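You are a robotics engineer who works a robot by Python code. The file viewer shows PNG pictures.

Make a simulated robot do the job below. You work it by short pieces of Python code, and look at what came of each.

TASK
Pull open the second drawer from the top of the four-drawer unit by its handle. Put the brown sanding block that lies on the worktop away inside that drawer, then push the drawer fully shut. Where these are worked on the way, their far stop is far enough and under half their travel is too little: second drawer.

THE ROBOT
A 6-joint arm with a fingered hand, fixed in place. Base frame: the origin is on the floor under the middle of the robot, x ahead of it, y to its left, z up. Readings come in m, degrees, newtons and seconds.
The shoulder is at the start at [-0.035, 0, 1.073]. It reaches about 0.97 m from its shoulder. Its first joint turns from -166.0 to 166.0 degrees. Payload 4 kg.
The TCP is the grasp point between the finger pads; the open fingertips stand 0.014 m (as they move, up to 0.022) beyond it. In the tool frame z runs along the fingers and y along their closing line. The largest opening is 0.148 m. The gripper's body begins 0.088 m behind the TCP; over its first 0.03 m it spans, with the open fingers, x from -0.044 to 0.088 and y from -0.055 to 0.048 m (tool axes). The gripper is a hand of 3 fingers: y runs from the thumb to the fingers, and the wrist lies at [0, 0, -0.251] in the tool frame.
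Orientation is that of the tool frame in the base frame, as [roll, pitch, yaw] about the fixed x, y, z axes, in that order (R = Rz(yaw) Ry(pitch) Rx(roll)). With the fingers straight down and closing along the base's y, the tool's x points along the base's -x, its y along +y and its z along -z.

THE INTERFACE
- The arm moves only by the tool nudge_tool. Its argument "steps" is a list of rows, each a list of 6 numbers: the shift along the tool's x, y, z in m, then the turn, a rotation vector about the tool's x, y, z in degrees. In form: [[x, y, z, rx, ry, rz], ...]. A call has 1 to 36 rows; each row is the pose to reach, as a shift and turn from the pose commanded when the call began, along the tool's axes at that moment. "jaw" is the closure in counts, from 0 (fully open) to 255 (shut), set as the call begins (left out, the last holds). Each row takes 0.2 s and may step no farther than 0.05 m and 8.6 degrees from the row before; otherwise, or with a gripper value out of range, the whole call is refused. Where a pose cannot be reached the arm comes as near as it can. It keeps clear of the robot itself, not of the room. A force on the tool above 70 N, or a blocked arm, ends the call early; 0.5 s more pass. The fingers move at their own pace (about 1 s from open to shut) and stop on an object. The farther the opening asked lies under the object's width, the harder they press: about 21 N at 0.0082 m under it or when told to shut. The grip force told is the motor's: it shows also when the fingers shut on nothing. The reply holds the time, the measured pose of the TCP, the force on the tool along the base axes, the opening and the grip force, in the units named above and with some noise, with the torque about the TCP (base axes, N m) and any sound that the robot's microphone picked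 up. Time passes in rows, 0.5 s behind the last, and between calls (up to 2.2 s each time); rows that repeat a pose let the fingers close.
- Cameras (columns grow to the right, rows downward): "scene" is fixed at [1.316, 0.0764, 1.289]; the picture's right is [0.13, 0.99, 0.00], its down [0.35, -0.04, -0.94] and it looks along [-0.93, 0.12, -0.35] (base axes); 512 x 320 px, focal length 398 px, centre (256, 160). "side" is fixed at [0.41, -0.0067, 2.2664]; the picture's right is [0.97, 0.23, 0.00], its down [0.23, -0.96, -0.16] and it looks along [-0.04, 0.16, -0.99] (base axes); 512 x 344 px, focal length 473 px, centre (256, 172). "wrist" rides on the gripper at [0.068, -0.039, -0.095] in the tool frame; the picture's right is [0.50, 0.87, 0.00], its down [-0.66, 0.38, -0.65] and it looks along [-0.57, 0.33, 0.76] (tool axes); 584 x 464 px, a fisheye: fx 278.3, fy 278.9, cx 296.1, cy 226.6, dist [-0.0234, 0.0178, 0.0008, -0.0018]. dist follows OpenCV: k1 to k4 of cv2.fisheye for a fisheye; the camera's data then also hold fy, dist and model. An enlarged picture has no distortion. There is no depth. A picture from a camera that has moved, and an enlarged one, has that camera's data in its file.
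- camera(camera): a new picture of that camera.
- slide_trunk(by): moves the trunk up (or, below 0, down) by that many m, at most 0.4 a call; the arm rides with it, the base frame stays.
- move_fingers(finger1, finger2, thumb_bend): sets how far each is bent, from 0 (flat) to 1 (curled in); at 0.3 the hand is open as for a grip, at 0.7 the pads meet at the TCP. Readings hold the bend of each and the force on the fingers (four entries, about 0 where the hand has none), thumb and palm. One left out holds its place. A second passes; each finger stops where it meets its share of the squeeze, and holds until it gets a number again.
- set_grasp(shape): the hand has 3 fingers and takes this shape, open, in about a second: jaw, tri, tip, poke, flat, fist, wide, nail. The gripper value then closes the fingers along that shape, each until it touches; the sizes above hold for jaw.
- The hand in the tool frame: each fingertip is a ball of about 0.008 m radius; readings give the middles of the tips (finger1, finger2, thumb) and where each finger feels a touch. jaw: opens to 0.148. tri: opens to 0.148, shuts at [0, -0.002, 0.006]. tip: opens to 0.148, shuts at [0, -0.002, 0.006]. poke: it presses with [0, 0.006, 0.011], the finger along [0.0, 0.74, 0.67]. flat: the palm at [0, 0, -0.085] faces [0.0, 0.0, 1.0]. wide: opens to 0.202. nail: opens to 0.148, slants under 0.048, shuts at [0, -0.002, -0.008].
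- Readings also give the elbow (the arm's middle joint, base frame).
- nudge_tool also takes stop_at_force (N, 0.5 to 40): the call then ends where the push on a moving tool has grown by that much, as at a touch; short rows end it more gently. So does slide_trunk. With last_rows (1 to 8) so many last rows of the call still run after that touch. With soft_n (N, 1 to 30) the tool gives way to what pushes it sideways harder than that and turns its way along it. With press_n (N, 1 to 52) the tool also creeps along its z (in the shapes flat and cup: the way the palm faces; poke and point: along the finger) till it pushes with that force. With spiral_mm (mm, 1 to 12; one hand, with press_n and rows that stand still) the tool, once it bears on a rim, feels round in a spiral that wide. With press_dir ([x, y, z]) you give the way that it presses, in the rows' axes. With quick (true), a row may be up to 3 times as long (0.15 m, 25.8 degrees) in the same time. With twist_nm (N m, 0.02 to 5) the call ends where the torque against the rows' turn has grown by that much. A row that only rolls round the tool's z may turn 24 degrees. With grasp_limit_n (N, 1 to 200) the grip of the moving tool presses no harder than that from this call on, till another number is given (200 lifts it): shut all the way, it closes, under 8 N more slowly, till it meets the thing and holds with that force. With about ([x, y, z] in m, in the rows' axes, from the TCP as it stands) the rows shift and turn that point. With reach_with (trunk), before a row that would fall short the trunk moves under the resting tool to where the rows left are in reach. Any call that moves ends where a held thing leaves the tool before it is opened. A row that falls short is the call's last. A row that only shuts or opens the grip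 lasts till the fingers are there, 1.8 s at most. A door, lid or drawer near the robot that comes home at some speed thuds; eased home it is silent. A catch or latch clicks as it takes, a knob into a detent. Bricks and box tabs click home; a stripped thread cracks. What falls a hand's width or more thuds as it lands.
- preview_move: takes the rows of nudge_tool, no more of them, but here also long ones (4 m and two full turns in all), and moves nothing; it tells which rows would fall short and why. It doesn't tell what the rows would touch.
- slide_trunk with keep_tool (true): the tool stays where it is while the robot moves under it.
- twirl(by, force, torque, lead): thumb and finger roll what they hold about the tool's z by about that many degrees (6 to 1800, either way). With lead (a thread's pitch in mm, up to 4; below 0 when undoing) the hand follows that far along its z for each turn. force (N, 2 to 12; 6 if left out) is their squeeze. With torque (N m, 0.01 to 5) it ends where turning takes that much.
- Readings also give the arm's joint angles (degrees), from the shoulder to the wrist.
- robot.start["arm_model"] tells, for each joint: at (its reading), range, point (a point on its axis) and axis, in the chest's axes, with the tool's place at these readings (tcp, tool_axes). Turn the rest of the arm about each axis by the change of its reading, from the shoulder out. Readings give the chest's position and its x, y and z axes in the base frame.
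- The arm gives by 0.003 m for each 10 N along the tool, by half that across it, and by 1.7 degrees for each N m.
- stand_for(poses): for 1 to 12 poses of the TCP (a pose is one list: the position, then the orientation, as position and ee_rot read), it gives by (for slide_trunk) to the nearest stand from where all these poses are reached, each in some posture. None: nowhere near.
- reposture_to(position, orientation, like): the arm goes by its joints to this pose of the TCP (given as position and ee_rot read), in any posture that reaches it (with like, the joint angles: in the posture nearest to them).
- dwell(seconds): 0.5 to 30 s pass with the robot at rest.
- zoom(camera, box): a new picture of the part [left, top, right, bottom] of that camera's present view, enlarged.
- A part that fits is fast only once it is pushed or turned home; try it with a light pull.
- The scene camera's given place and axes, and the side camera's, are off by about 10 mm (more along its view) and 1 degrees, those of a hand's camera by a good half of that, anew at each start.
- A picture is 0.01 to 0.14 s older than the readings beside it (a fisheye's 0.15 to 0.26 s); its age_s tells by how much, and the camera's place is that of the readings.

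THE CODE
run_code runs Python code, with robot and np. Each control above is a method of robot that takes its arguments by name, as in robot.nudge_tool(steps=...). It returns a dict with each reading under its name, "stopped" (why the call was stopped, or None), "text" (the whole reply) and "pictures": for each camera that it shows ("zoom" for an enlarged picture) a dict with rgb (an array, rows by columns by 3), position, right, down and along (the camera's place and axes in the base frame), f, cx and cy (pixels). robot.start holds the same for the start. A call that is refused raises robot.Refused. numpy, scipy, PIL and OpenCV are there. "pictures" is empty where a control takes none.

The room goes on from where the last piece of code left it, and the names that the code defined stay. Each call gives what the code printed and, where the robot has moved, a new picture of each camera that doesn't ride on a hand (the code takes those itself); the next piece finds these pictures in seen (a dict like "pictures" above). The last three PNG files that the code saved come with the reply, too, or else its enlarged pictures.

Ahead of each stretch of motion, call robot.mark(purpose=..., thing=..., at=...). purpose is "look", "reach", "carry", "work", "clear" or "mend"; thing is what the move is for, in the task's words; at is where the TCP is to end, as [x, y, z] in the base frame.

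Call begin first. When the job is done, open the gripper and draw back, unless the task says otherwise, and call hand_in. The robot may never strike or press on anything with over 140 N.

Request:
begin()

```text
The code runs in /workdir/runs/start0.
time: 0.0
position: [0.1559, 0.386, 1.12]
ee_rot: [180.0, 0.0, -180.0]
ft_force: [0.2, 1.5, 0.4]
torque: [0.0, 0.03, -0.04]
opening: 0.1482
grasp_force: 0.2
shape: jaw
bend: [0.3, 0.3, 0.3]
finger forces: [0.0, 0.0, 0.0, 0.1, 0.1, 0.1]
fingertips: [[0.0717, 0.041, 0.005], [-0.0709, 0.0411, 0.005], [0.0, -0.0818, 0.006]]
joint angles: [-70.2, 4.1, 0.0, 99.6, -9.6, 73.1, -17.2]
elbow: [0.0477, 0.0598, 1.4345]
trunk travel left (down, up): [-0.225, 0.092]
chest position: [-0.064, 0.0007, 1.0791]
chest axes: [[0.9857, -0.0002, -0.1686], [0.0002, 1.0, 0.0], [0.1686, 0.0, 0.9857]]
at 0 s; pictures: scene, side
```

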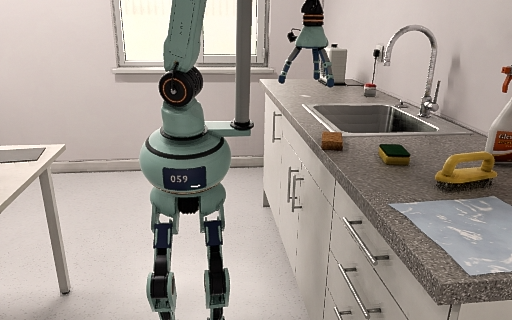

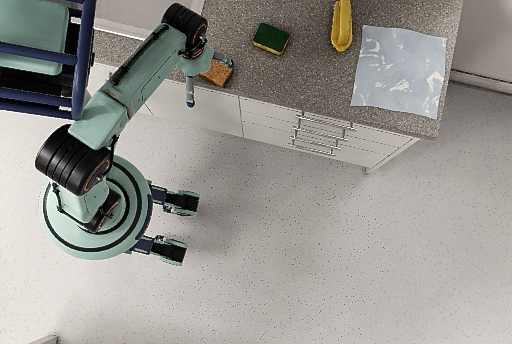

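```python
import numpy as np, json
from PIL import Image
s=robot.start
print({k:v for k,v in s.items() if k not in('pictures',)})
for k,p in s['pictures'].items(): print(k,{a:b for a,b in p.items() if a!='rgb'})
def save(p,n,scale=1):
    im=Image.fromarray(np.asarray(p['rgb']).astype(np.uint8))
    if scale!=1: im=im.resize((int(im.width*scale),int(im.height*scale)),Image.LANCZOS)
    im.save(n)
z1=robot.zoom(camera='scene',box=[300,180,450,320])['pictures']['zoom']
z2=robot.zoom(camera='side',box=[230,70,400,190])['pictures']['zoom']
w0=robot.camera(camera='wrist')['pictures']['wrist']
save(z1,'a.png');save(z2,'b.png');save(w0,'c.png',1.5)
for p in (z1,z2,w0): print({a:b for a,b in p.items() if a!='rgb'},p['rgb'].shape)
```

```text
{'stopped': None, 'text': 'time: 0.0\nposition: [0.1559, 0.386, 1.12]\nee_rot: [180.0, 0.0, -180.0]\nft_force: [0.2, 1.5, 0.4]\ntorque: [0.0, 0.03, -0.04]\nopening: 0.1482\ngrasp_force: 0.2\nshape: jaw\nbend: [0.3, 0.3, 0.3]\nfinger forces: [0.0, 0.0, 0.0, 0.1, 0.1, 0.1]\nfingertips: [[0.0717, 0.041, 0.005], [-0.0709, 0.0411, 0.005], [0.0, -0.0818, 0.006]]\njoint angles: [-70.2, 4.1, 0.0, 99.6, -9.6, 73.1, -17.2]\nelbow: [0.0477, 0.0598, 1.4345]\ntrunk travel left (down, up): [-0.225, 0.092]\nchest position: [-0.064, 0.0007, 1.0791]\nchest axes: [[0.9857, -0.0002, -0.1686], [0.0002, 1.0, 0.0], [0.1686, 0.0, 0.9857]]', 'time': 0.0, 'position': [0.1559, 0.386, 1.12], 'ee_rot': [180.0, 0.0, -180.0], 'ft_force': [0.2, 1.5, 0.4], 'torque': [0.0, 0.03, -0.04], 'opening': 0.1482, 'grasp_force': 0.2, 'shape': 'jaw', 'bend': [0.3, 0.3, 0.3], 'finger forces': [0.0, 0.0, 0.0, 0.1, 0.1, 0.1], 'fingertips': [[0.0717, 0.041, 0.005], [-0.0709, 0.0411, 0.005], [0.0, -0.0818, 0.006]], 'joint angles': [-70.2, 4.1, 0.0, 99.6, -9.6, 73.1, -17.2], 'elbow': [0.0477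, 0.0598, 1.4345], 'trunk travel left (down, up)': [-0.225, 0.092], 'chest position': [-0.064, 0.0007, 1.0791], 'chest axes': [[0.9857, -0.0002, -0.1686], [0.0002, 1.0, 0.0], [0.1686, 0.0, 0.9857]], 'arm_model': {'at': [-70.24, 4.14, 0.0, 99.57, -9.57, 73.14, -17.22], 'range': [[-164.0, 164.0], [-84.0, 118.0], [0.0, 0.0], [2.0, 147.0], [-164.0, 164.0], [-115.0, 115.0], [-172.0, 172.0]], 'point': [[0.03, 0.0, -0.1675], [0.03, 0.0, 0.0], [0.0327, 0.0076, 0.112], [0.052, 0.0612, 0.3707], [0.0913, 0.1708, 0.3814], [0.1685, 0.3856, 0.3257], [0.1804, 0.3857, 0.2567]], 'axis': [[0.0, 0.0, -1.0], [-0.9411, 0.338, 0.0], [0.0, 0.0, 0.0], [-0.9411, 0.338, 0.0], [0.3284, 0.9143, -0.2371], [-0.9414, 0.2962, -0.1615], [0.1693, 0.0007, -0.9856]], 'slides': [False, False, False, False, False, False, False], 'tcp': [0.2109, 0.3858, 0.0786], 'tool_axes': [[-0.9856, 0.0002, -0.1693], [0.0001, 1.0, 0.0008], [0.1693, 0.0007, -0.9856]]}}
scene {'position': array([1.316 , 0.0764, 1.289 ]), 'right': array([0.1271, 0.9919, 0.    ]), 'down': array([ 0.3484, -0.0447, -0.9363]), 'along': array([-0.9287,  0.119 , -0.3513]), 'f': 398.0, 'cx': 256.0, 'cy': 160.0, 'age_s': 0.123}
wrist {'position': array([0.0912, 0.3458, 1.2145]), 'right': array([-4.997e-01,  8.662e-01,  2.000e-04]), 'down': array([0.6545, 0.3774, 0.6552]), 'along': array([ 0.5674,  0.3275, -0.7555]), 'f': 278.3, 'cx': 296.1, 'cy': 226.6, 'fy': 278.9, 'dist': array([-0.0234,  0.0178,  0.0008, -0.0018]), 'model': 'fisheye', 'age_s': 0.221}
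side {'position': array([ 0.41  , -0.0067,  2.2664]), 'right': array([0.9731, 0.2305, 0.    ]), 'down': array([ 0.2273, -0.9599, -0.1638]), 'along': array([-0.0377,  0.1594, -0.9865]), 'f': 472.6, 'cx': 256.0, 'cy': 172.0, 'age_s': 0.083}
{'position': array([1.316 , 0.0764, 1.289 ]), 'right': array([0.1271, 0.9919, 0.    ]), 'down': array([ 0.3484, -0.0447, -0.9363]), 'along': array([-0.9287,  0.119 , -0.3513]), 'f': 909.6, 'cx': -16.0, 'cy': -45.7, 'age_s': 0.123} (320, 512, 3)
{'position': array([ 0.41  , -0.0067,  2.2664]), 'right': array([0.9731, 0.2305, 0.    ]), 'down': array([ 0.2273, -0.9599, -0.1638]), 'along': array([-0.0377,  0.1594, -0.9865]), 'f': 1354.7, 'cx': 86.9, 'cy': 292.4, 'age_s': 0.083} (344, 512, 3)
{'position': array([0.0912, 0.3458, 1.2145]), 'right': array([-4.997e-01,  8.662e-01,  2.000e-04]), 'down': array([0.6545, 0.3774, 0.6552]), 'along': array([ 0.5674,  0.3275, -0.7555]), 'f': 278.3, 'cx': 296.1, 'cy': 226.6, 'fy': 278.9, 'dist': array([-0.0234,  0.0178,  0.0008, -0.0018]), 'model': 'fisheye', 'age_s': 0.221} (464, 584, 3)
at 0 s; pictures: a.png, b.png, c.png
```

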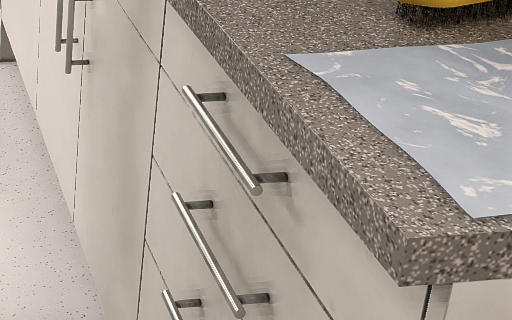

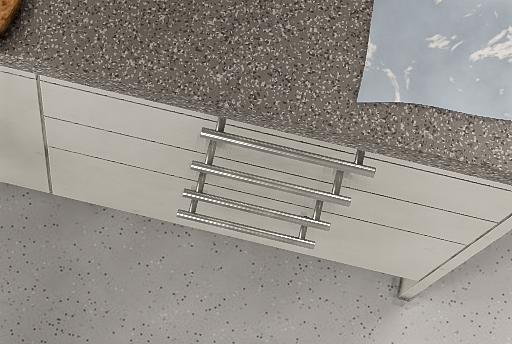

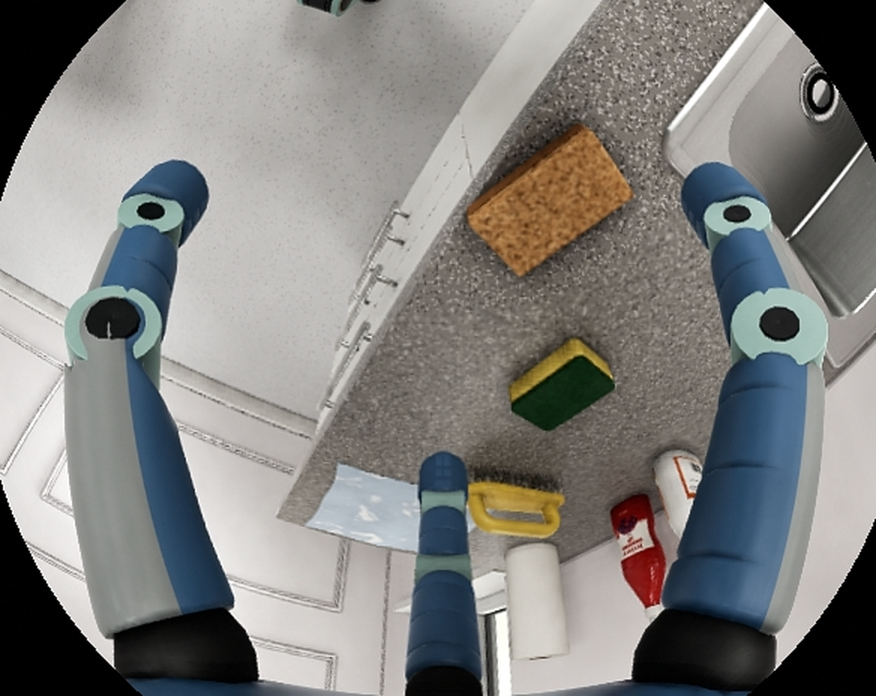

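```python
import cv2
from scipy.spatial.transform import Rotation as Rot
def ray(p,u,v):
    if p.get('model')=='fisheye':
        K=np.array([[p['f'],0,p['cx']],[0,p['fy'],p['cy']],[0,0,1.]])
        x,y=cv2.fisheye.undistortPoints(np.array([[[u,v]]],float),K,np.array(p['dist']).reshape(4,1))[0,0]
    else:
        x=(u-p['cx'])/p['f'];y=(v-p['cy'])/p['f']
    d=x*np.array(p['right'])+y*np.array(p['down'])+np.array(p['along'])
    return np.array(p['position']),d/np.linalg.norm(d)
def proj(p,X):
    d=np.array(X)-p['position'];c=np.array([d@p['right'],d@p['down'],d@p['along']])
    if p.get('model')=='fisheye':
        r=np.hypot(c[0],c[1]);th=np.arctan2(r,c[2]);k=p['dist']
        td=th*(1+k[0]*th**2+k[1]*th**4+k[2]*th**6+k[3]*th**8)
        return np.array([p['cx']+p['f']*td*c[0]/r,p['cy']+p['fy']*td*c[1]/r])
    return np.array([p['cx']+p['f']*c[0]/c[2],p['cy']+p['f']*c[1]/c[2]])
def tri(*obs):
    A=np.zeros((3,3));b=np.zeros(3);rs=[ray(*o) for o in obs]
    for o,d in rs:
        M=np.eye(3)-np.outer(d,d);A+=M;b+=M@o
    X=np.linalg.solve(A,b)
    return X.round(4),[round(float(np.linalg.norm(np.cross(X-o,d))),4) for o,d in rs]
def onplane(p,u,v,ax,val):
    o,d=ray(p,u,v);return (o+d*(val-o[ax])/d[ax]).round(4)
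def zoom(c,box): return robot.zoom(camera=c,box=box)['pictures']['zoom']
zb_sc=zoom('scene',[295,115,380,168]); zb_sd=zoom('side',[175,40,260,97]); zb_w=zoom('wrist',[290,60,450,200])
save(zb_sc,'a.png',2);save(zb_sd,'b.png',2);save(zb_w,'c.png',1.5)
print(zb_w['rgb'].shape,{a:b for a,b in zb_w.items() if a!='rgb'})
```

```text
(584, 584, 3) {'position': array([0.0912, 0.3458, 1.2145]), 'right': array([-4.997e-01,  8.662e-01,  2.000e-04]), 'down': array([0.6545, 0.3774, 0.6552]), 'along': array([ 0.5674,  0.3275, -0.7555]), 'f': 775.1, 'cx': 19.2, 'cy': 633.8, 'age_s': 0.221}
at 0 s; pictures: a.png, b.png, c.png
```

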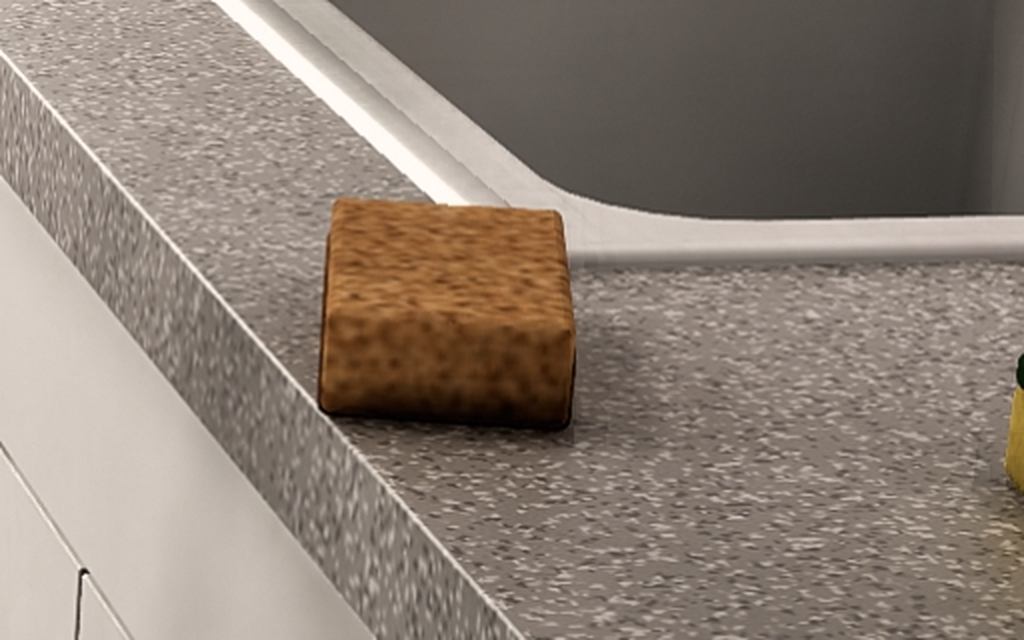

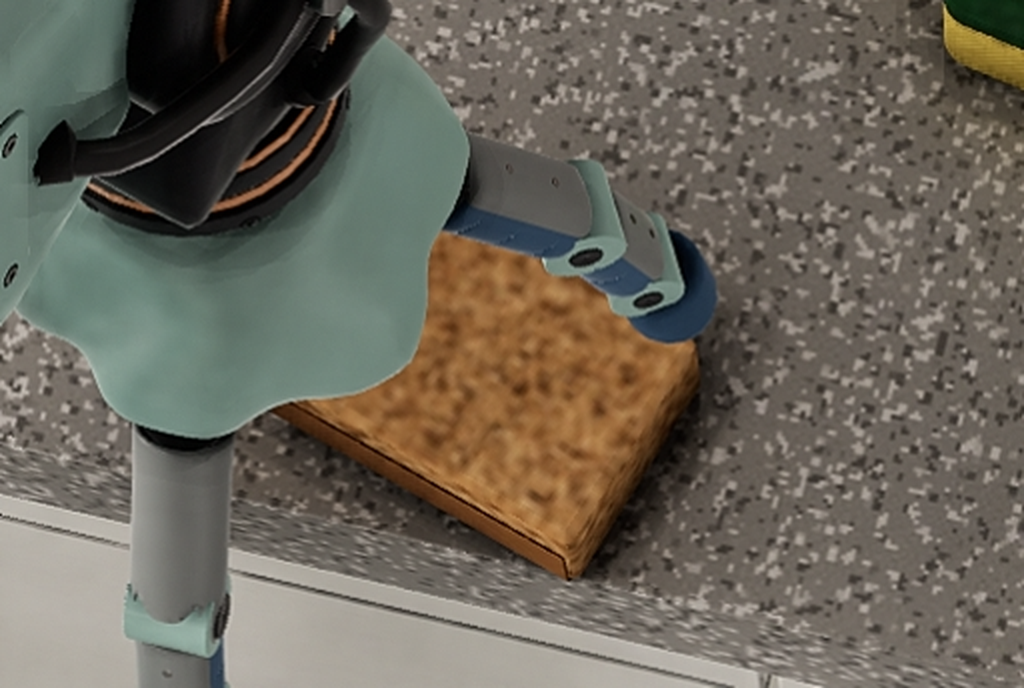

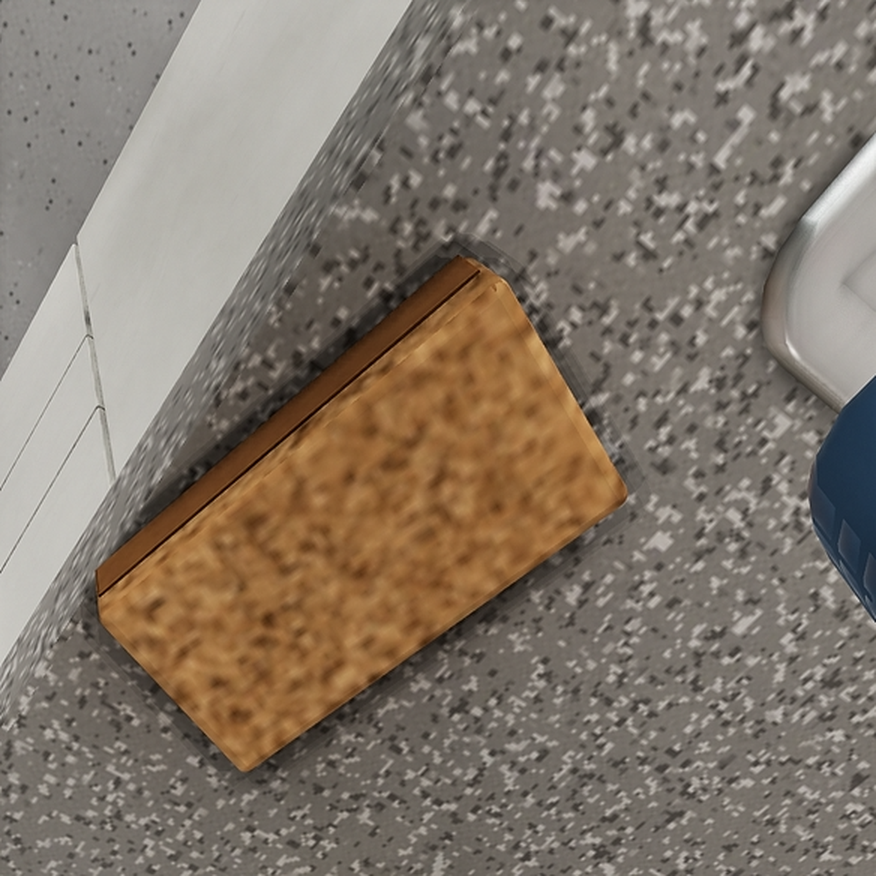

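```python
zh_sc=zoom('scene',[305,210,465,320]); zh_sd=zoom('side',[280,103,366,161]); zh_w=zoom('wrist',[180,120,320,290])
save(zh_sc,'a.png',2);save(zh_sd,'b.png',2);save(zh_w,'c.png',1.5)
```

```text
at 0 s; pictures: a.png, b.png, c.png
```

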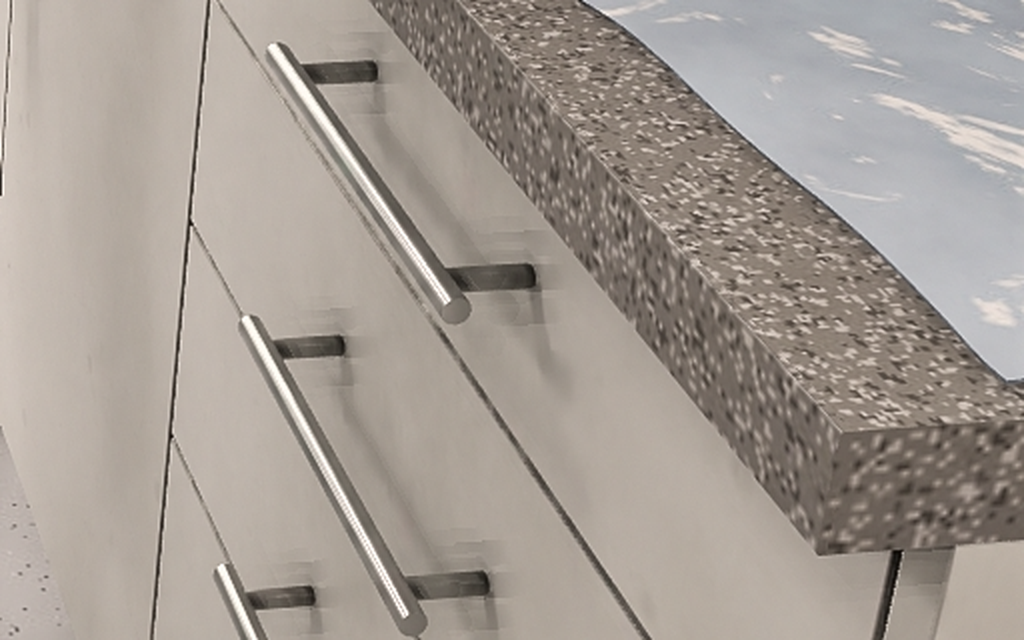

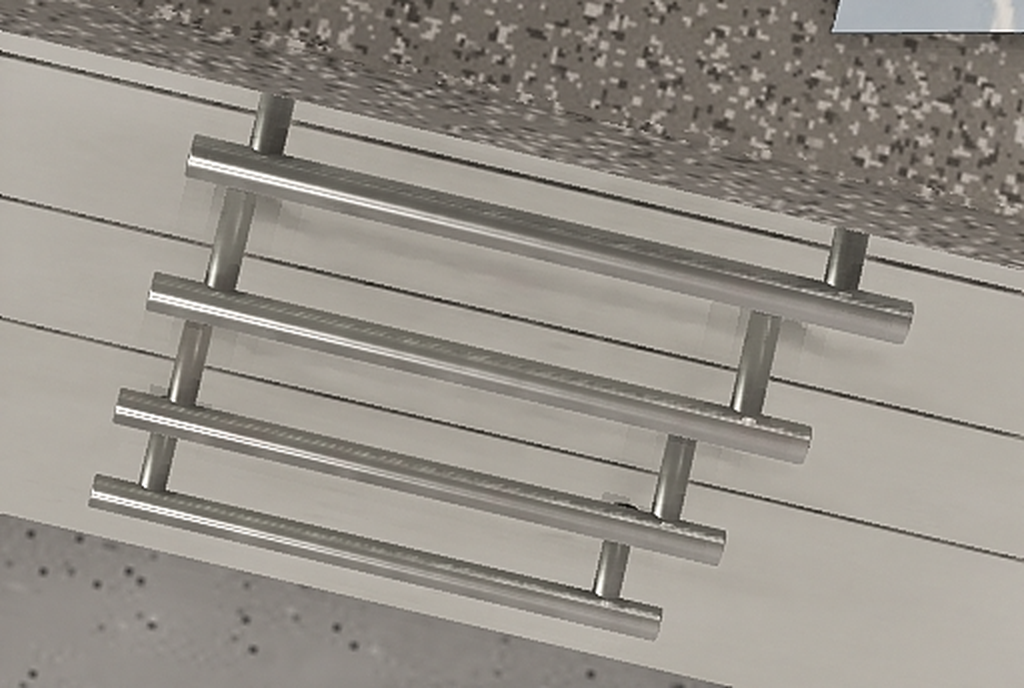

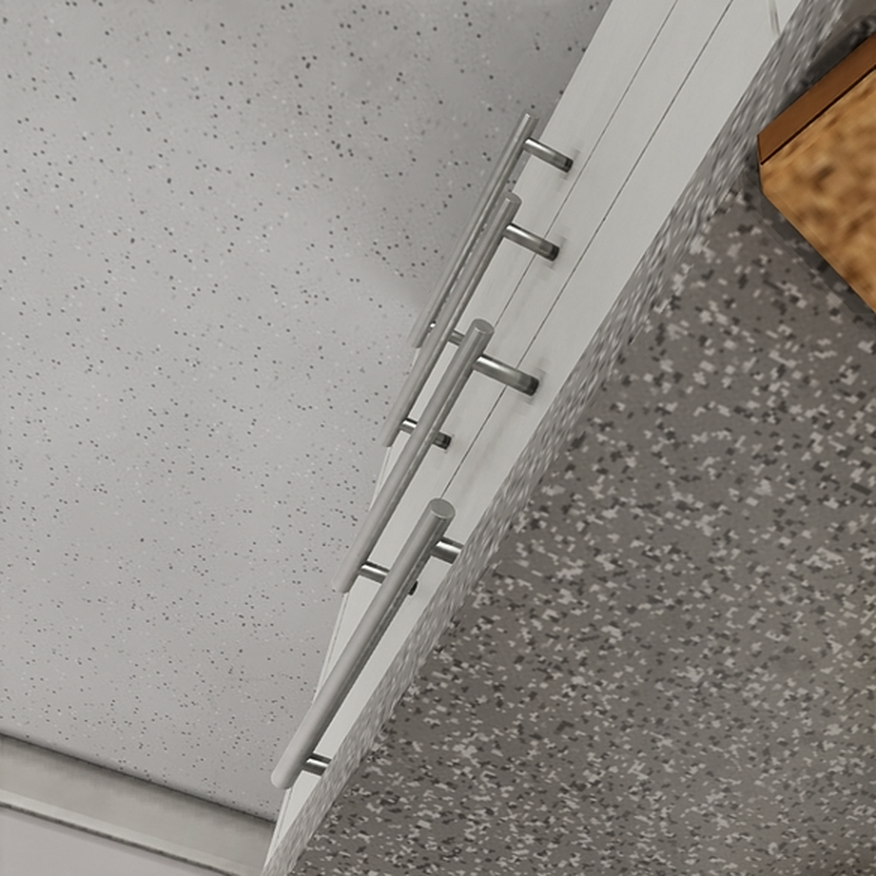

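```python
def S(p,u,v,k): return (p,(u+.5)/k-.5,(v+.5)/k-.5)
H={'1L':[(275,48),(192,156),(441,509)],'1R':[(457,309),(911,323),(281,781)],'2L':[(248,320),(151,291),(483,327)],'2R':[(413,625),(809,445),(340,587)],'3L':[(222,569),(117,406),(513,198)]}
for k,(a,b,c) in H.items():
    A,B,C=S(zh_sc,*a,2),S(zh_sd,*b,2),S(zh_w,*c,1.5)
    print(k,tri(A,B,C),tri(A,B),tri(A,C),tri(B,C))
print('4L',tri(S(zh_sd,92,492,2),S(zh_w,530,116,1.5)))
print('post foot 2L',tri(S(zh_sc,343,346,2),S(zh_w,533,386,1.5)))
# block top corners
Bk={'+x-y':[(330,315),(575,545),(103,622)],'+x+y':[(573,326),(697,350),(245,770)]}
for k,(a,b,c) in Bk.items():
    A,B,C=S(zb_sc,*a,2),S(zb_sd,*b,2),S(zb_w,*c,1.5)
    print(k,tri(A,B,C),tri(A,B),tri(A,C),tri(B,C))
print(tri(S(zb_sc,337,200,2),S(zb_w,503,283,1.5)),tri(S(zb_sc,560,211,2),S(zb_w,627,497,1.5)))
print('bottom',tri(S(zb_sc,320,412,2),S(zb_sd,570,579,2),S(zb_w,97,574,1.5)))
```

```text
1L (array([0.4375, 0.4293, 0.7876]), [0.0098, 0.0107, 0.0023]) (array([0.4351, 0.4311, 0.7846]), [0.01, 0.01]) (array([0.4391, 0.4239, 0.7861]), [0.0046, 0.0046]) (array([0.4363, 0.4325, 0.7945]), [0.0056, 0.0056])
1R (array([0.6381, 0.4279, 0.7911]), [0.0097, 0.0104, 0.0037]) (array([0.635 , 0.4309, 0.7851]), [0.0094, 0.0094]) (array([0.6417, 0.4224, 0.79  ]), [0.0046, 0.0046]) (array([0.6346, 0.4304, 0.7999]), [0.0053, 0.0053])
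2L (array([0.4366, 0.4291, 0.6422]), [0.0105, 0.0114, 0.0015]) (array([0.4351, 0.4304, 0.64  ]), [0.0108, 0.0108]) (array([0.4371, 0.4236, 0.6406]), [0.0048, 0.0048]) (array([0.4355, 0.4329, 0.6495]), [0.006, 0.006])
2R (array([0.638 , 0.4277, 0.6452]), [0.0106, 0.0111, 0.0028]) (array([0.6352, 0.43  , 0.6396]), [0.0105, 0.0105]) (array([0.6402, 0.422 , 0.6441]), [0.0052, 0.0052]) (array([0.6346, 0.4309, 0.6549]), [0.0055, 0.0055])
3L (array([0.436 , 0.4287, 0.4964]), [0.0118, 0.0121, 0.0007]) (array([0.4352, 0.4293, 0.4951]), [0.0119, 0.0119]) (array([0.4358, 0.4229, 0.4946]), [0.0058, 0.0058]) (array([0.4352, 0.4332, 0.5042]), [0.006, 0.006])
4L (array([0.4351, 0.4321, 0.3844]), [0.0059, 0.0059])
post foot 2L (array([0.4582, 0.4619, 0.638 ]), [0.0046, 0.0046])
+x-y (array([0.2004, 0.4322, 0.921 ]), [0.01, 0.0103, 0.0004]) (array([0.2001, 0.4325, 0.9208]), [0.0101, 0.0101]) (array([0.1995, 0.4273, 0.9198]), [0.0048, 0.0048]) (array([0.2015, 0.4373, 0.9209]), [0.0053, 0.0053])
+x+y (array([0.2176, 0.4901, 0.9219]), [0.0104, 0.0083, 0.0022]) (array([0.2172, 0.4893, 0.921 ]), [0.0094, 0.0094]) (array([0.2164, 0.4858, 0.9213]), [0.0062, 0.0062]) (array([0.2194, 0.4968, 0.9193]), [0.0028, 0.0028])
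(array([0.0871, 0.4625, 0.916 ]), [0.0053, 0.0053]) (array([0.1061, 0.5208, 0.9181]), [0.0072, 0.0072])
bottom (array([0.1982, 0.4315, 0.8947]), [0.0097, 0.0107, 0.0014])
at 0 s; pictures: none, as the robot has not moved
```

```python
zf_sc=zoom('scene',[262,30,358,90]); zf_sd=zoom('side',[150,40,255,112]); zc=zoom('side',[340,90,480,184])
save(zf_sc,'a.png',2);save(zf_sd,'b.png',2);save(zc,'c.png',2)
def Rm(e): return Rot.from_euler('xyz',e,degrees=True).as_matrix()
def eul(R): return Rot.from_matrix(R).as_euler('xyz',degrees=True)
R0=Rm(s['ee_rot']);P0=np.array(s['position'])
for t in s['fingertips']:
    X=P0+R0@np.array(t); print(X,proj(zf_sc,X)*2+.5,proj(zf_sd,X)*2+.5,proj(w0,X)*1.5+.25)
def Rhandle(tilt,thumb_up,yaw=0):
    z=np.array([0,np.cos(np.radians(tilt)),-np.sin(np.radians(tilt))])
    x=np.array([1.,0,0]) if thumb_up else np.array([-1.,0,0])
    y=np.cross(z,x); return Rot.from_euler('z',yaw,degrees=True).as_matrix()@np.c_[x,y,z]
for tu in (True,False):
  for tilt in (0,15,30,45):
    R=Rhandle(tilt,tu);e=list(eul(R))
    r=robot.stand_for(poses=[[0.537,y,0.642]+e for y in (0.44,0.36,0.25,0.12)])
    print(tu,tilt,np.round(e,1),R[:,1].round(2),r['text'])
```

```text
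[0.0842 0.427  1.115 ] [587.43488177 427.32117161] [218.46171022 142.47429046] [703.26140746 202.62991206]
[0.2268 0.4271 1.115 ] [734.19823671 502.49698933] [732.02352259 257.93693668] [450.38103811 463.16669356]
[0.1559 0.3042 1.114 ] [222.30715869 475.10390802] [360.68739898 629.75537323] [202.58999307 201.23422646]
True 0 [-90.   0.   0.] [ 0.  0. -1.] by: -0.2
True 15 [-105.    0.    0.] [ 0.   -0.26 -0.97] by: -0.2
True 30 [-120.    0.    0.] [ 0.   -0.5  -0.87] by: -0.2
True 45 [-135.    0.    0.] [ 0.   -0.71 -0.71] by: -0.2
False 0 [ 90.   0. 180.] [0. 0. 1.] by: -0.2
False 15 [ 105.    0. -180.] [0.   0.26 0.97] by: -0.2
False 30 [120.   0. 180.] [0.   0.5  0.87] by: -0.2
False 45 [135.   0. 180.] [0.   0.71 0.71] by: -0.2
at 0 s; pictures: scene, side, a.png, b.png, c.png
```

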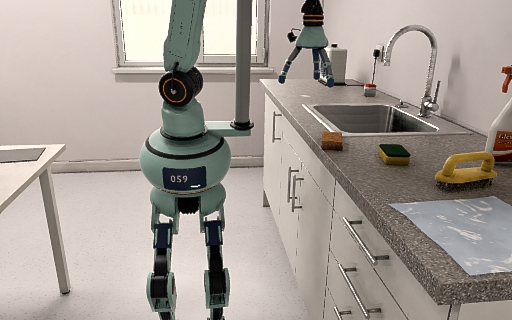

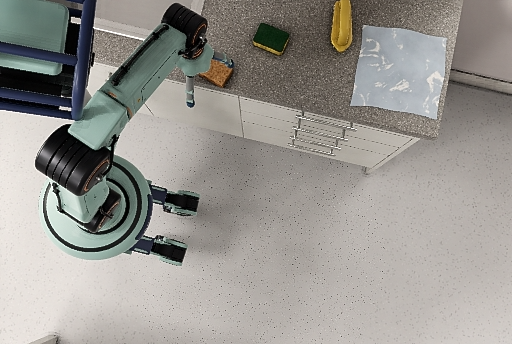

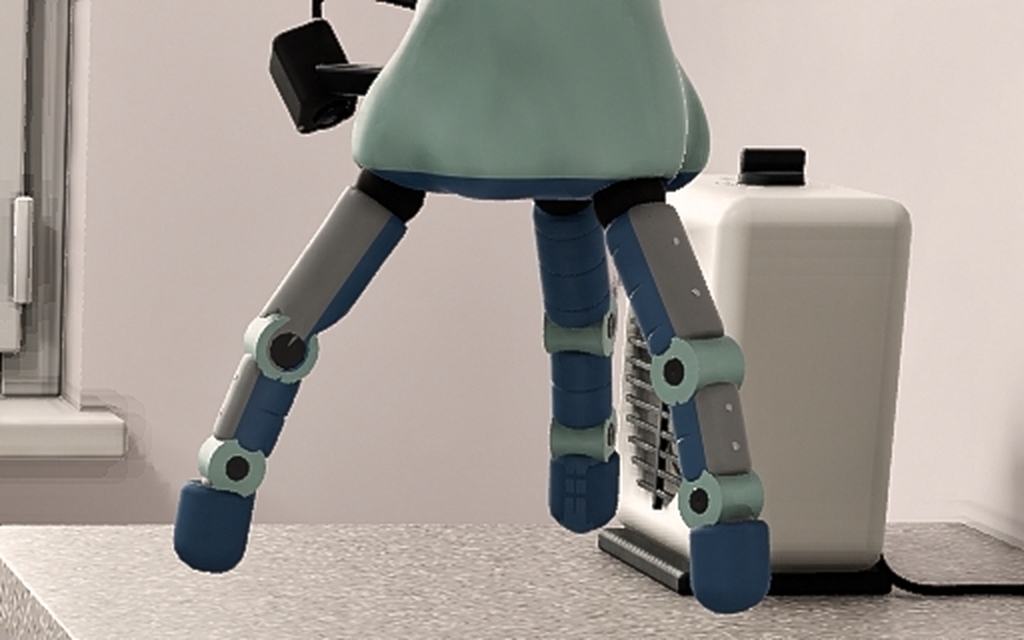

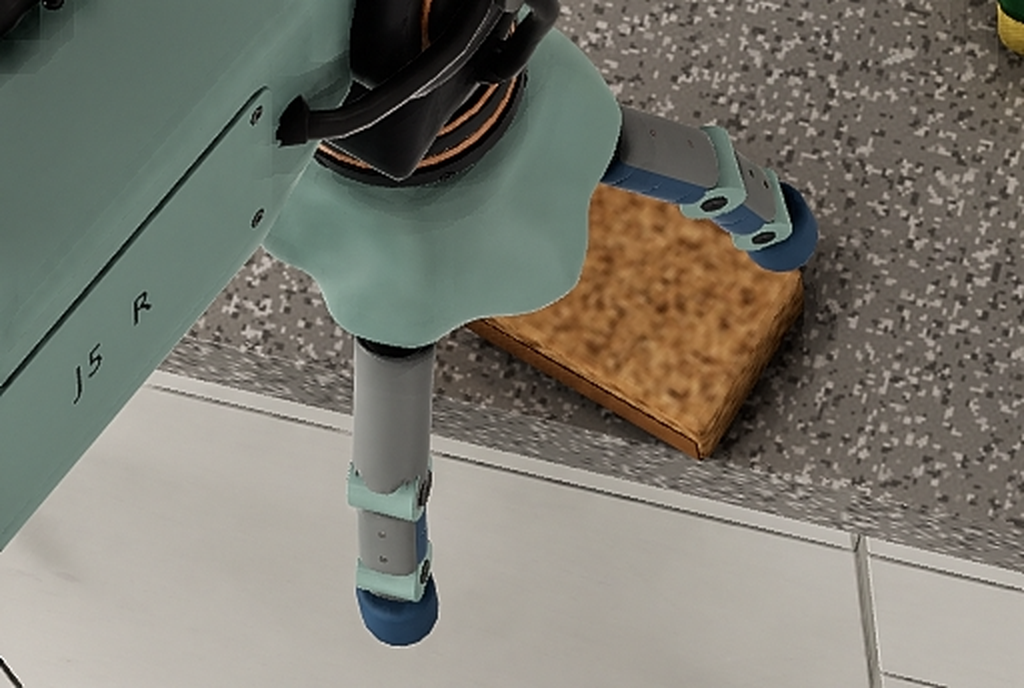

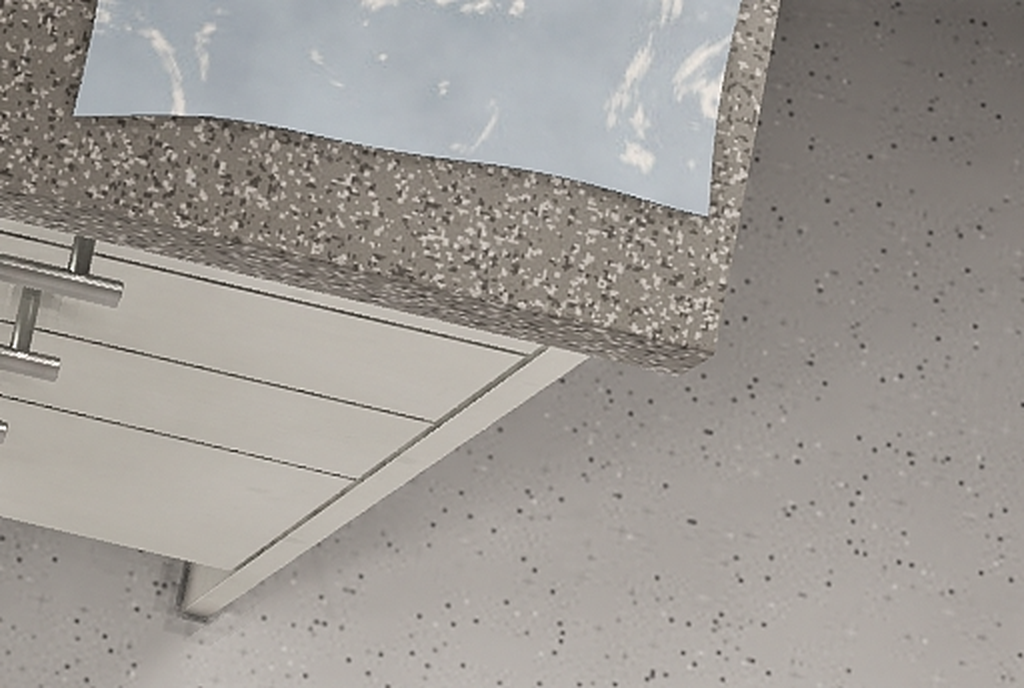

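```python
from scipy.optimize import least_squares
def corr(p,c,wrist=False):
    q=dict(p);B=np.c_[p['right'],p['down'],p['along']]
    B2=B@Rot.from_rotvec(c[:3]).as_matrix()
    q['right'],q['down'],q['along']=B2.T; q['position']=np.array(p['position'])+B@c[3:6]
    return q
OBS=[] # (name, cam, pic,u,v,sigma in rad)
def add(n,cam,t,sig=0.0007): OBS.append((n,cam,t[0],t[1],t[2],sig))
for k,(a,b,c) in H.items():
    add(k,'scene',S(zh_sc,*a,2));add(k,'side',S(zh_sd,*b,2));add(k,'wrist',S(zh_w,*c,1.5),0.002)
for k,(a,b,c) in Bk.items():
    add(k,'scene',S(zb_sc,*a,2),.002);add(k,'side',S(zb_sd,*b,2),.002);add(k,'wrist',S(zb_w,*c,1.5),0.006)
add('-x-y','scene',S(zb_sc,337,200,2),.002);add('-x-y','wrist',S(zb_w,503,283,1.5),.006)
add('-x+y','scene',S(zb_sc,560,211,2),.002);add('-x+y','wrist',S(zb_w,627,497,1.5),.006)
add('bot','scene',S(zb_sc,320,412,2),.001);add('bot','side',S(zb_sd,570,579,2),.001);add('bot','wrist',S(zb_w,97,574,1.5),.004)
add('4L','side',S(zh_sd,92,492,2));add('4L','wrist',S(zh_w,530,116,1.5),.002)
add('3R','side',S(zh_sd,723,548,2));add('3R','wrist',S(zh_w,387,443,1.5),.003)
add('foot2L','scene',S(zh_sc,343,346,2));add('foot2L','wrist',S(zh_w,533,386,1.5),.003)
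add('corner','scene',S(zh_sc,838,432,2),.001);add('corner','side',S(zc,716,354,2),.001)
add('cornerb','scene',S(zh_sc,817,554,2),.001);add('cornerb','side',S(zc,682,373,2),.001)
add('d23L','scene',S(zh_sc,172,435,2));add('d23L','wrist',S(zb_w,101,407,1.5),.002)
add('d34L','wrist',S(zb_w,89,335,1.5),.002);add('d34L','side',S(z2,49,146,1),.001)
add('d23L','side',S(z2,45,116,1),.001)
KN={'f%d'%i:P0+R0@np.array(t) for i,t in enumerate(s['fingertips'])}
add('f0','scene',S(zf_sc,583,500,2),.002);add('f1','scene',S(zf_sc,730,578,2),.002);add('f2','scene',S(zf_sc,212,540,2),.002)
add('f1','side',S(zf_sd,778,228,2),.002);add('f2','side',S(zf_sd,398,605,2),.002)
CAM=['scene','side','wrist']
def BA():
    names=sorted({o[0] for o in OBS}-set(KN))
    X0=[tri(*[(o[2],o[3],o[4]) for o in OBS if o[0]==n])[0] for n in names]
    def un(x): return {c:x[6*i:6*i+6] for i,c in enumerate(CAM)},{**KN,**{n:x[18+3*i:21+3*i] for i,n in enumerate(names)}}
    def res(x):
        C,P=un(x);r=[]
        for n,cam,p,u,v,sg in OBS: r+=list((proj(corr(p,C[cam]),P[n])-[u,v])/p['f']/sg)
        for c in CAM:
            k=.6 if c=='wrist' else 1
            r+=list(C[c][:3]/np.radians(.7*k))+list(C[c][3:]/(np.array([.007,.007,.012])*k))
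        for a in '123': r.append((P[a+'L'][2]-P[a+'R'][2])/.0005)
        for a,b in (('1L','2L'),('2L','3L'),('3L','4L'),('1R','2R'),('2R','3R'),('corner','cornerb'),('d23L','d34L')): r+=list((P[a][:2]-P[b][:2])/.001)
        return np.array(r)
    o=least_squares(res,np.r_[np.zeros(18),np.ravel(X0)],loss='soft_l1')
    C,P=un(o.x);print('cost',o.cost)
    for c in CAM: print(c,np.degrees(C[c][:3]).round(2),C[c][3:].round(4))
    for n in names: print(n,P[n].round(4))
    return C,P
CC,PP=BA()
sd=corr(s['pictures']['side'],CC['side']);sc=corr(s['pictures']['scene'],CC['scene'])
print('knee L',tri((sd,190,203),(sc,216,285)),'knee R',tri((sd,178,251),(sc,160,285)))
print('right edge 12,23',onplane(corr(zc,CC['side']),530/2,354/2,1,PP['foot2L'][1]),onplane(corr(zc,CC['side']),435/2,422/2,1,PP['foot2L'][1]),onplane(corr(zc,CC['side']),361/2,480/2,1,PP['foot2L'][1]))
```

```text
cost 59.11012997070521
scene [ 0.31  0.35 -0.69] [-0.0026 -0.0112  0.0034]
side [-0.19 -0.12 -0.3 ] [-0.0071  0.0022 -0.0002]
wrist [ 0.37  0.26 -0.29] [0.0001 0.0017 0.0001]
+x+y [0.2105 0.4844 0.9379]
+x-y [0.1939 0.4274 0.9372]
-x+y [0.1047 0.5177 0.9367]
-x-y [0.087  0.4602 0.9358]
1L [0.4269 0.4274 0.8004]
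1R [0.6261 0.4276 0.8004]
2L [0.4267 0.4275 0.6559]
2R [0.6262 0.4276 0.6558]
3L [0.4267 0.4273 0.5119]
3R [0.626  0.4276 0.5119]
4L [0.4269 0.427  0.3863]
bot [0.1921 0.4267 0.9113]
corner [0.8447 0.4257 0.9132]
cornerb [0.8451 0.4263 0.8742]
d23L [0.2278 0.4729 0.4355]
d34L [0.2282 0.4725 0.41  ]
foot2L [0.4472 0.4666 0.6535]
knee L (array([0.1003, 0.1003, 0.3685]), [0.003, 0.003]) knee R (array([ 0.1072, -0.0955,  0.3908]), [0.0044, 0.0044])
right edge 12,23 [0.8242 0.4666 0.7245] [0.8245 0.4666 0.5779] [0.8278 0.4666 0.4332]
at 0 s; pictures: none, as the robot has not moved
```

```python
OBS=[o for o in OBS if not(o[0]=='d23L' and o[1]=='scene')]
add('d34L','scene',S(zh_sc,172,435,2));add('d23L','scene',S(zh_sc,190,222,2))
CC,PP=BA()
AM=s['arm_model']
def fk(q,chest_p,chest_R,allp=False):
    T=np.eye(4);pts=[]
    for i in range(7):
        a=np.array(AM['axis'][i]);pt=np.array(AM['point'][i])
        pts.append((T@np.r_[pt,1])[:3])
        if np.linalg.norm(a)<.5: continue
        Ri=Rot.from_rotvec(a/np.linalg.norm(a)*np.radians(q[i]-AM['at'][i])).as_matrix()
        Ti=np.eye(4);Ti[:3,:3]=Ri;Ti[:3,3]=pt-Ri@pt;T=T@Ti
    p=(T@np.r_[AM['tcp'],1])[:3];R=T[:3,:3]@np.array(AM['tool_axes']).T
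    if allp: return [chest_p+chest_R@x for x in pts]
    return chest_p+chest_R@p,chest_R@R
cp=np.array(s['chest position']);cR=np.array(s['chest axes']).T
print(fk(s['joint angles'],cp,cR))
print(np.round(fk(s['joint angles'],cp,cR,True),3))
def rows_to(Pc,Rc,poses):
    return [list(Rc.T@(np.array(p)-Pc))+list(Rot.from_matrix(Rc.T@R).as_rotvec(degrees=True)) for p,R in poses]
for tu in (True,False):
  for tilt in (0,15,30,45):
    R=Rhandle(tilt,tu);e=list(eul(R))
    print(tu,tilt,[robot.stand_for(poses=[[0.526,y,0.656]+e])['text'] for y in (0.44,0.3,0.1)])
Rb=Rot.from_euler('z',-17,degrees=True).as_matrix()@R0
print(robot.stand_for(poses=[[0.15,0.472,0.925]+list(eul(Rb))])['text'])
for x in (0.35,0.45,0.526): print(x,robot.stand_for(poses=[[x,0.28,0.61]+list(eul(R0))])['text'])
```

```text
cost 7.271401374304989
scene [ 0.39  0.25 -0.63] [ 0.     -0.0108  0.0078]
side [-0.01 -0.2  -0.2 ] [-0.0053  0.0072 -0.0032]
wrist [ 0.12  0.03 -0.24] [0.0006 0.0001 0.0039]
+x+y [0.2112 0.4834 0.939 ]
+x-y [0.1945 0.4269 0.9386]
-x+y [0.1072 0.5157 0.9382]
-x-y [0.0897 0.459  0.9376]
1L [0.427  0.4266 0.8023]
1R [0.6259 0.4266 0.8024]
2L [0.4268 0.4266 0.6591]
2R [0.6258 0.4264 0.659 ]
3L [0.4267 0.4262 0.5162]
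3R [0.6255 0.4265 0.5162]
4L [0.4267 0.4258 0.3968]
bot [0.1928 0.4262 0.9128]
corner [0.845  0.4238 0.9157]
cornerb [0.8453 0.4244 0.8771]
d23L [0.2289 0.4664 0.5835]
d34L [0.2289 0.4663 0.4401]
foot2L [0.4477 0.4651 0.6568]
(array([0.15759938, 0.38626569, 1.12109154]), array([[-1.00004827,  0.00134571,  0.00145239],
       [ 0.00131077,  0.9999986 ,  0.0012276 ],
       [-0.00145087,  0.0013348 , -1.00004854]]))
[[-6.300e-02  1.000e-03  9.090e-01]
 [-3.400e-02  1.000e-03  1.074e+00]
 [-1.300e-02  8.000e-03  1.184e+00]
 [ 5.000e-02  6.200e-02  1.436e+00]
 [ 9.000e-02  1.710e-01  1.440e+00]
 [ 1.570e-01  3.860e-01  1.372e+00]
 [ 1.570e-01  3.860e-01  1.302e+00]]
True 0 ['by: -0.2', 'by: -0.2', 'by: -0.2']
True 15 ['by: -0.2', 'by: -0.2', 'by: -0.2']
True 30 ['by: -0.2', 'by: -0.2', 'by: -0.2']
True 45 ['by: -0.2', 'by: -0.2', 'by: -0.1']
False 0 ['by: -0.2', 'by: -0.2', 'by: -0.2']
False 15 ['by: -0.2', 'by: -0.2', 'by: -0.2']
False 30 ['by: -0.2', 'by: -0.2', 'by: -0.2']
False 45 ['by: -0.2', 'by: -0.2', 'by: -0.1']
by: 0.0
0.35 by: 0.0
0.45 by: -0.1
0.526 by: -0.2
at 0 s; pictures: scene, side
```

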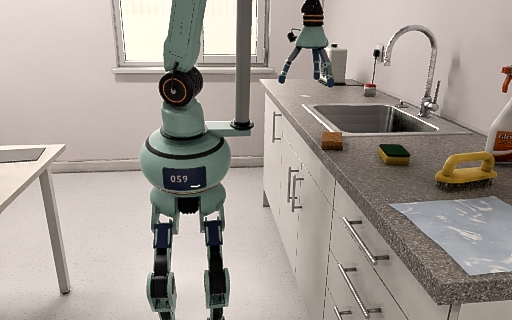

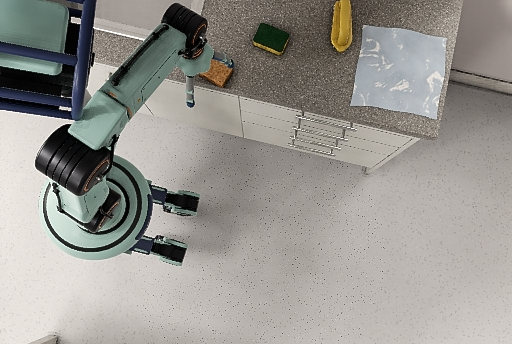

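```python
from scipy.spatial.transform import Slerp
from scipy.interpolate import CubicSpline, PchipInterpolator
def path(P,R,wps,dmax=0.035,amax=6.5,ease=True):
    """smooth path through waypoints [(p,R)], returns poses"""
    ps=np.array([P]+[w[0] for w in wps],float);Rs=Rot.from_matrix([R]+[w[1] for w in wps])
    d=[max(np.linalg.norm(ps[i+1]-ps[i])/dmax,np.degrees((Rs[i].inv()*Rs[i+1]).magnitude())/amax,1e-3) for i in range(len(ps)-1)]
    t=np.r_[0,np.cumsum(d)];f=PchipInterpolator(t,ps) if len(ps)>2 else (lambda u:ps[0]+(ps[1]-ps[0])*u/t[-1]);sl=Slerp(t,Rs)
    n=int(np.ceil(t[-1]))+(3 if ease else 0)
    v=np.ones(n)
    if ease and n>=6: v[0]=v[-1]=.3;v[1]=v[-2]=.65;v[2]=v[-3]=.9
    u=np.minimum(np.cumsum(v)/v.sum()*t[-1],t[-1])
    return [(f(x),sl(x).as_matrix()) for x in u]
last=s
def pose(): return np.array(last['position']),Rm(last['ee_rot'])
def brief(r):
    for k in ('stopped','time','position','ee_rot','ft_force','torque','opening','grasp_force','bend','finger forces','fingertips','joint angles','elbow','trunk travel left (down, up)'): print(k,r.get(k),end='; ')
    print();print([l for l in r['text'].split('\n') if l.split(':')[0] not in r])
TILT=12
Rh=Rhandle(TILT,False)
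wp=[(np.array([0.526,0.32,0.885]),Rh)]
ps=path(P0,R0,wp);rows=rows_to(P0,R0,ps);print(len(rows))
print(robot.preview_move(steps=rows)['text'])
def ik(P,R,q0,cp,cR):
    idx=[0,1,3,4,5,6]
    def f(x):
        q=np.zeros(7);q[idx]=x;p,r=fk(q,cp,cR);return np.r_[p-P,.3*Rot.from_matrix(r@R.T).as_rotvec()]
    o=least_squares(f,np.array(q0)[idx]);q=np.zeros(7);q[idx]=o.x;return q,np.linalg.norm(o.fun)
q=s['joint angles']
for p,R in ps:
    q,e=ik(p,R,q,cp,cR);print(p.round(3),q.round(0),round(e,4))
for y in (0.43,0.3,0.2,0.1,0.0):
    q,e=ik(np.array([0.526,y,0.859]),Rh,q,cp,cR);print(y,q.round(0),round(e,4))
```

```text
16
every row is in reach
fingertips at the last pose, as now bent (base frame): [[0.456, 0.334, 0.924], [0.598, 0.334, 0.924], [0.527, 0.309, 0.803]]
[0.164 0.385 1.115] [-69.   3.   0. 101.  -9.  70. -19.] 0.0
[0.182 0.381 1.104] [-65.   2.   0. 104.  -7.  65. -23.] 0.0
[0.206 0.377 1.088] [-60.   1.   0. 108.  -3.  57. -30.] 0.0
[0.233 0.372 1.071] [-53.   0.   0. 112.   3.  49. -39.] 0.0
[0.26  0.367 1.054] [-47.   1.   0. 114.  12.  43. -52.] 0.0
[0.287 0.363 1.037] [-41.   3.   0. 116.  24.  38. -68.] 0.0
[0.314 0.358 1.02 ] [-35.   6.   0. 117.  39.  36. -86.] 0.0
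[0.341 0.353 1.002] [ -29.   10.    0.  117.   54.   37. -104.] 0.0
[0.368 0.348 0.985] [ -24.   15.    0.  116.   65.   41. -119.] 0.0
[0.395 0.343 0.968] [ -20.   20.    0.  114.   74.   46. -130.] 0.0
[0.422 0.339 0.951] [ -16.   26.    0.  110.   79.   52. -138.] 0.0
[0.449 0.334 0.934] [ -13.   33.    0.  106.   83.   58. -143.] 0.0
[0.476 0.329 0.917] [ -11.   40.    0.  100.   86.   64. -146.] 0.0
[0.5   0.325 0.901] [  -9.   46.    0.   93.   87.   69. -147.] 0.0
[0.518 0.321 0.89 ] [  -8.   51.    0.   88.   89.   73. -147.] 0.0
[0.526 0.32  0.885] [  -7.   53.    0.   85.   89.   75. -147.] 0.0
0.43 [ -18.   60.    0.   77.   96.   68. -145.] 0.0
0.3 [  -5.   56.    0.   84.   88.   76. -149.] 0.0
0.2 [   5.   56.    0.   84.   81.   82. -150.] 0.0
0.1 [  14.   58.    0.   80.   73.   89. -149.] 0.0
0.0 [  23.   62.    0.   70.   67.   97. -146.] 0.0
at 0 s; pictures: scene, side
```

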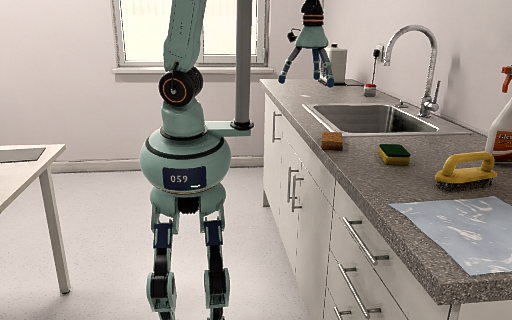

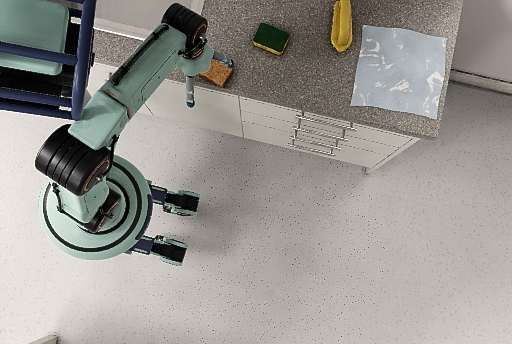

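```python
robot.mark(purpose='reach',thing='handle of the second drawer',at=[0.526,0.32,0.685])
last=robot.nudge_tool(steps=rows,jaw=120);brief(last)
if not last['stopped']:
    last=robot.slide_trunk(by=-0.2);brief(last)
    print(last['chest position'],last['chest axes'])
w1=robot.camera(camera='wrist')['pictures']['wrist'];save(w1,'c.png',1.5)
```

```text
stopped None; time 3.7; position [0.5274, 0.3206, 0.8844]; ee_rot [102.2, 0.0, 179.9]; ft_force [0.6, 0.1, -0.5]; torque [0.04, -0.02, -0.01]; opening 0.0778; grasp_force 0.1; bend [0.49, 0.49, 0.49]; finger forces [0.1, 0.0, 0.0, 0.0, 0.1, 0.0]; fingertips [[0.0412, 0.0231, 0.0062], [-0.0402, 0.0231, 0.0062], [-0.0003, -0.0467, 0.0048]]; joint angles [-7.3, 53.2, 0.0, 85.0, 89.0, 74.8, -147.2]; elbow [0.3121, 0.0405, 1.2089]; trunk travel left (down, up) [-0.225, 0.092]; 
[]
stopped None; time 6.6; position [0.5267, 0.3203, 0.6848]; ee_rot [102.2, 0.0, 179.8]; ft_force [0.4, 0.5, 0.4]; torque [0.0, 0.0, 0.02]; opening 0.0778; grasp_force 0.0; bend [0.49, 0.49, 0.49]; finger forces [0.0, 0.0, 0.0, 0.0, 0.0, 0.1]; fingertips [[0.0412, 0.0231, 0.0062], [-0.0402, 0.0231, 0.0062], [-0.0003, -0.0467, 0.0048]]; joint angles [-7.7, 46.7, 0.0, 90.1, 89.7, 74.1, -150.1]; elbow [0.3267, 0.0395, 1.0224]; trunk travel left (down, up) [-0.025, 0.292]; 
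[]
[-0.0451, -0.0012, 0.8775] [[0.9702, 0.0, -0.2423], [0.0, 1.0, 0.0], [0.2423, 0.0, 0.9702]]
at 7 s; pictures: scene, side, c.png
```

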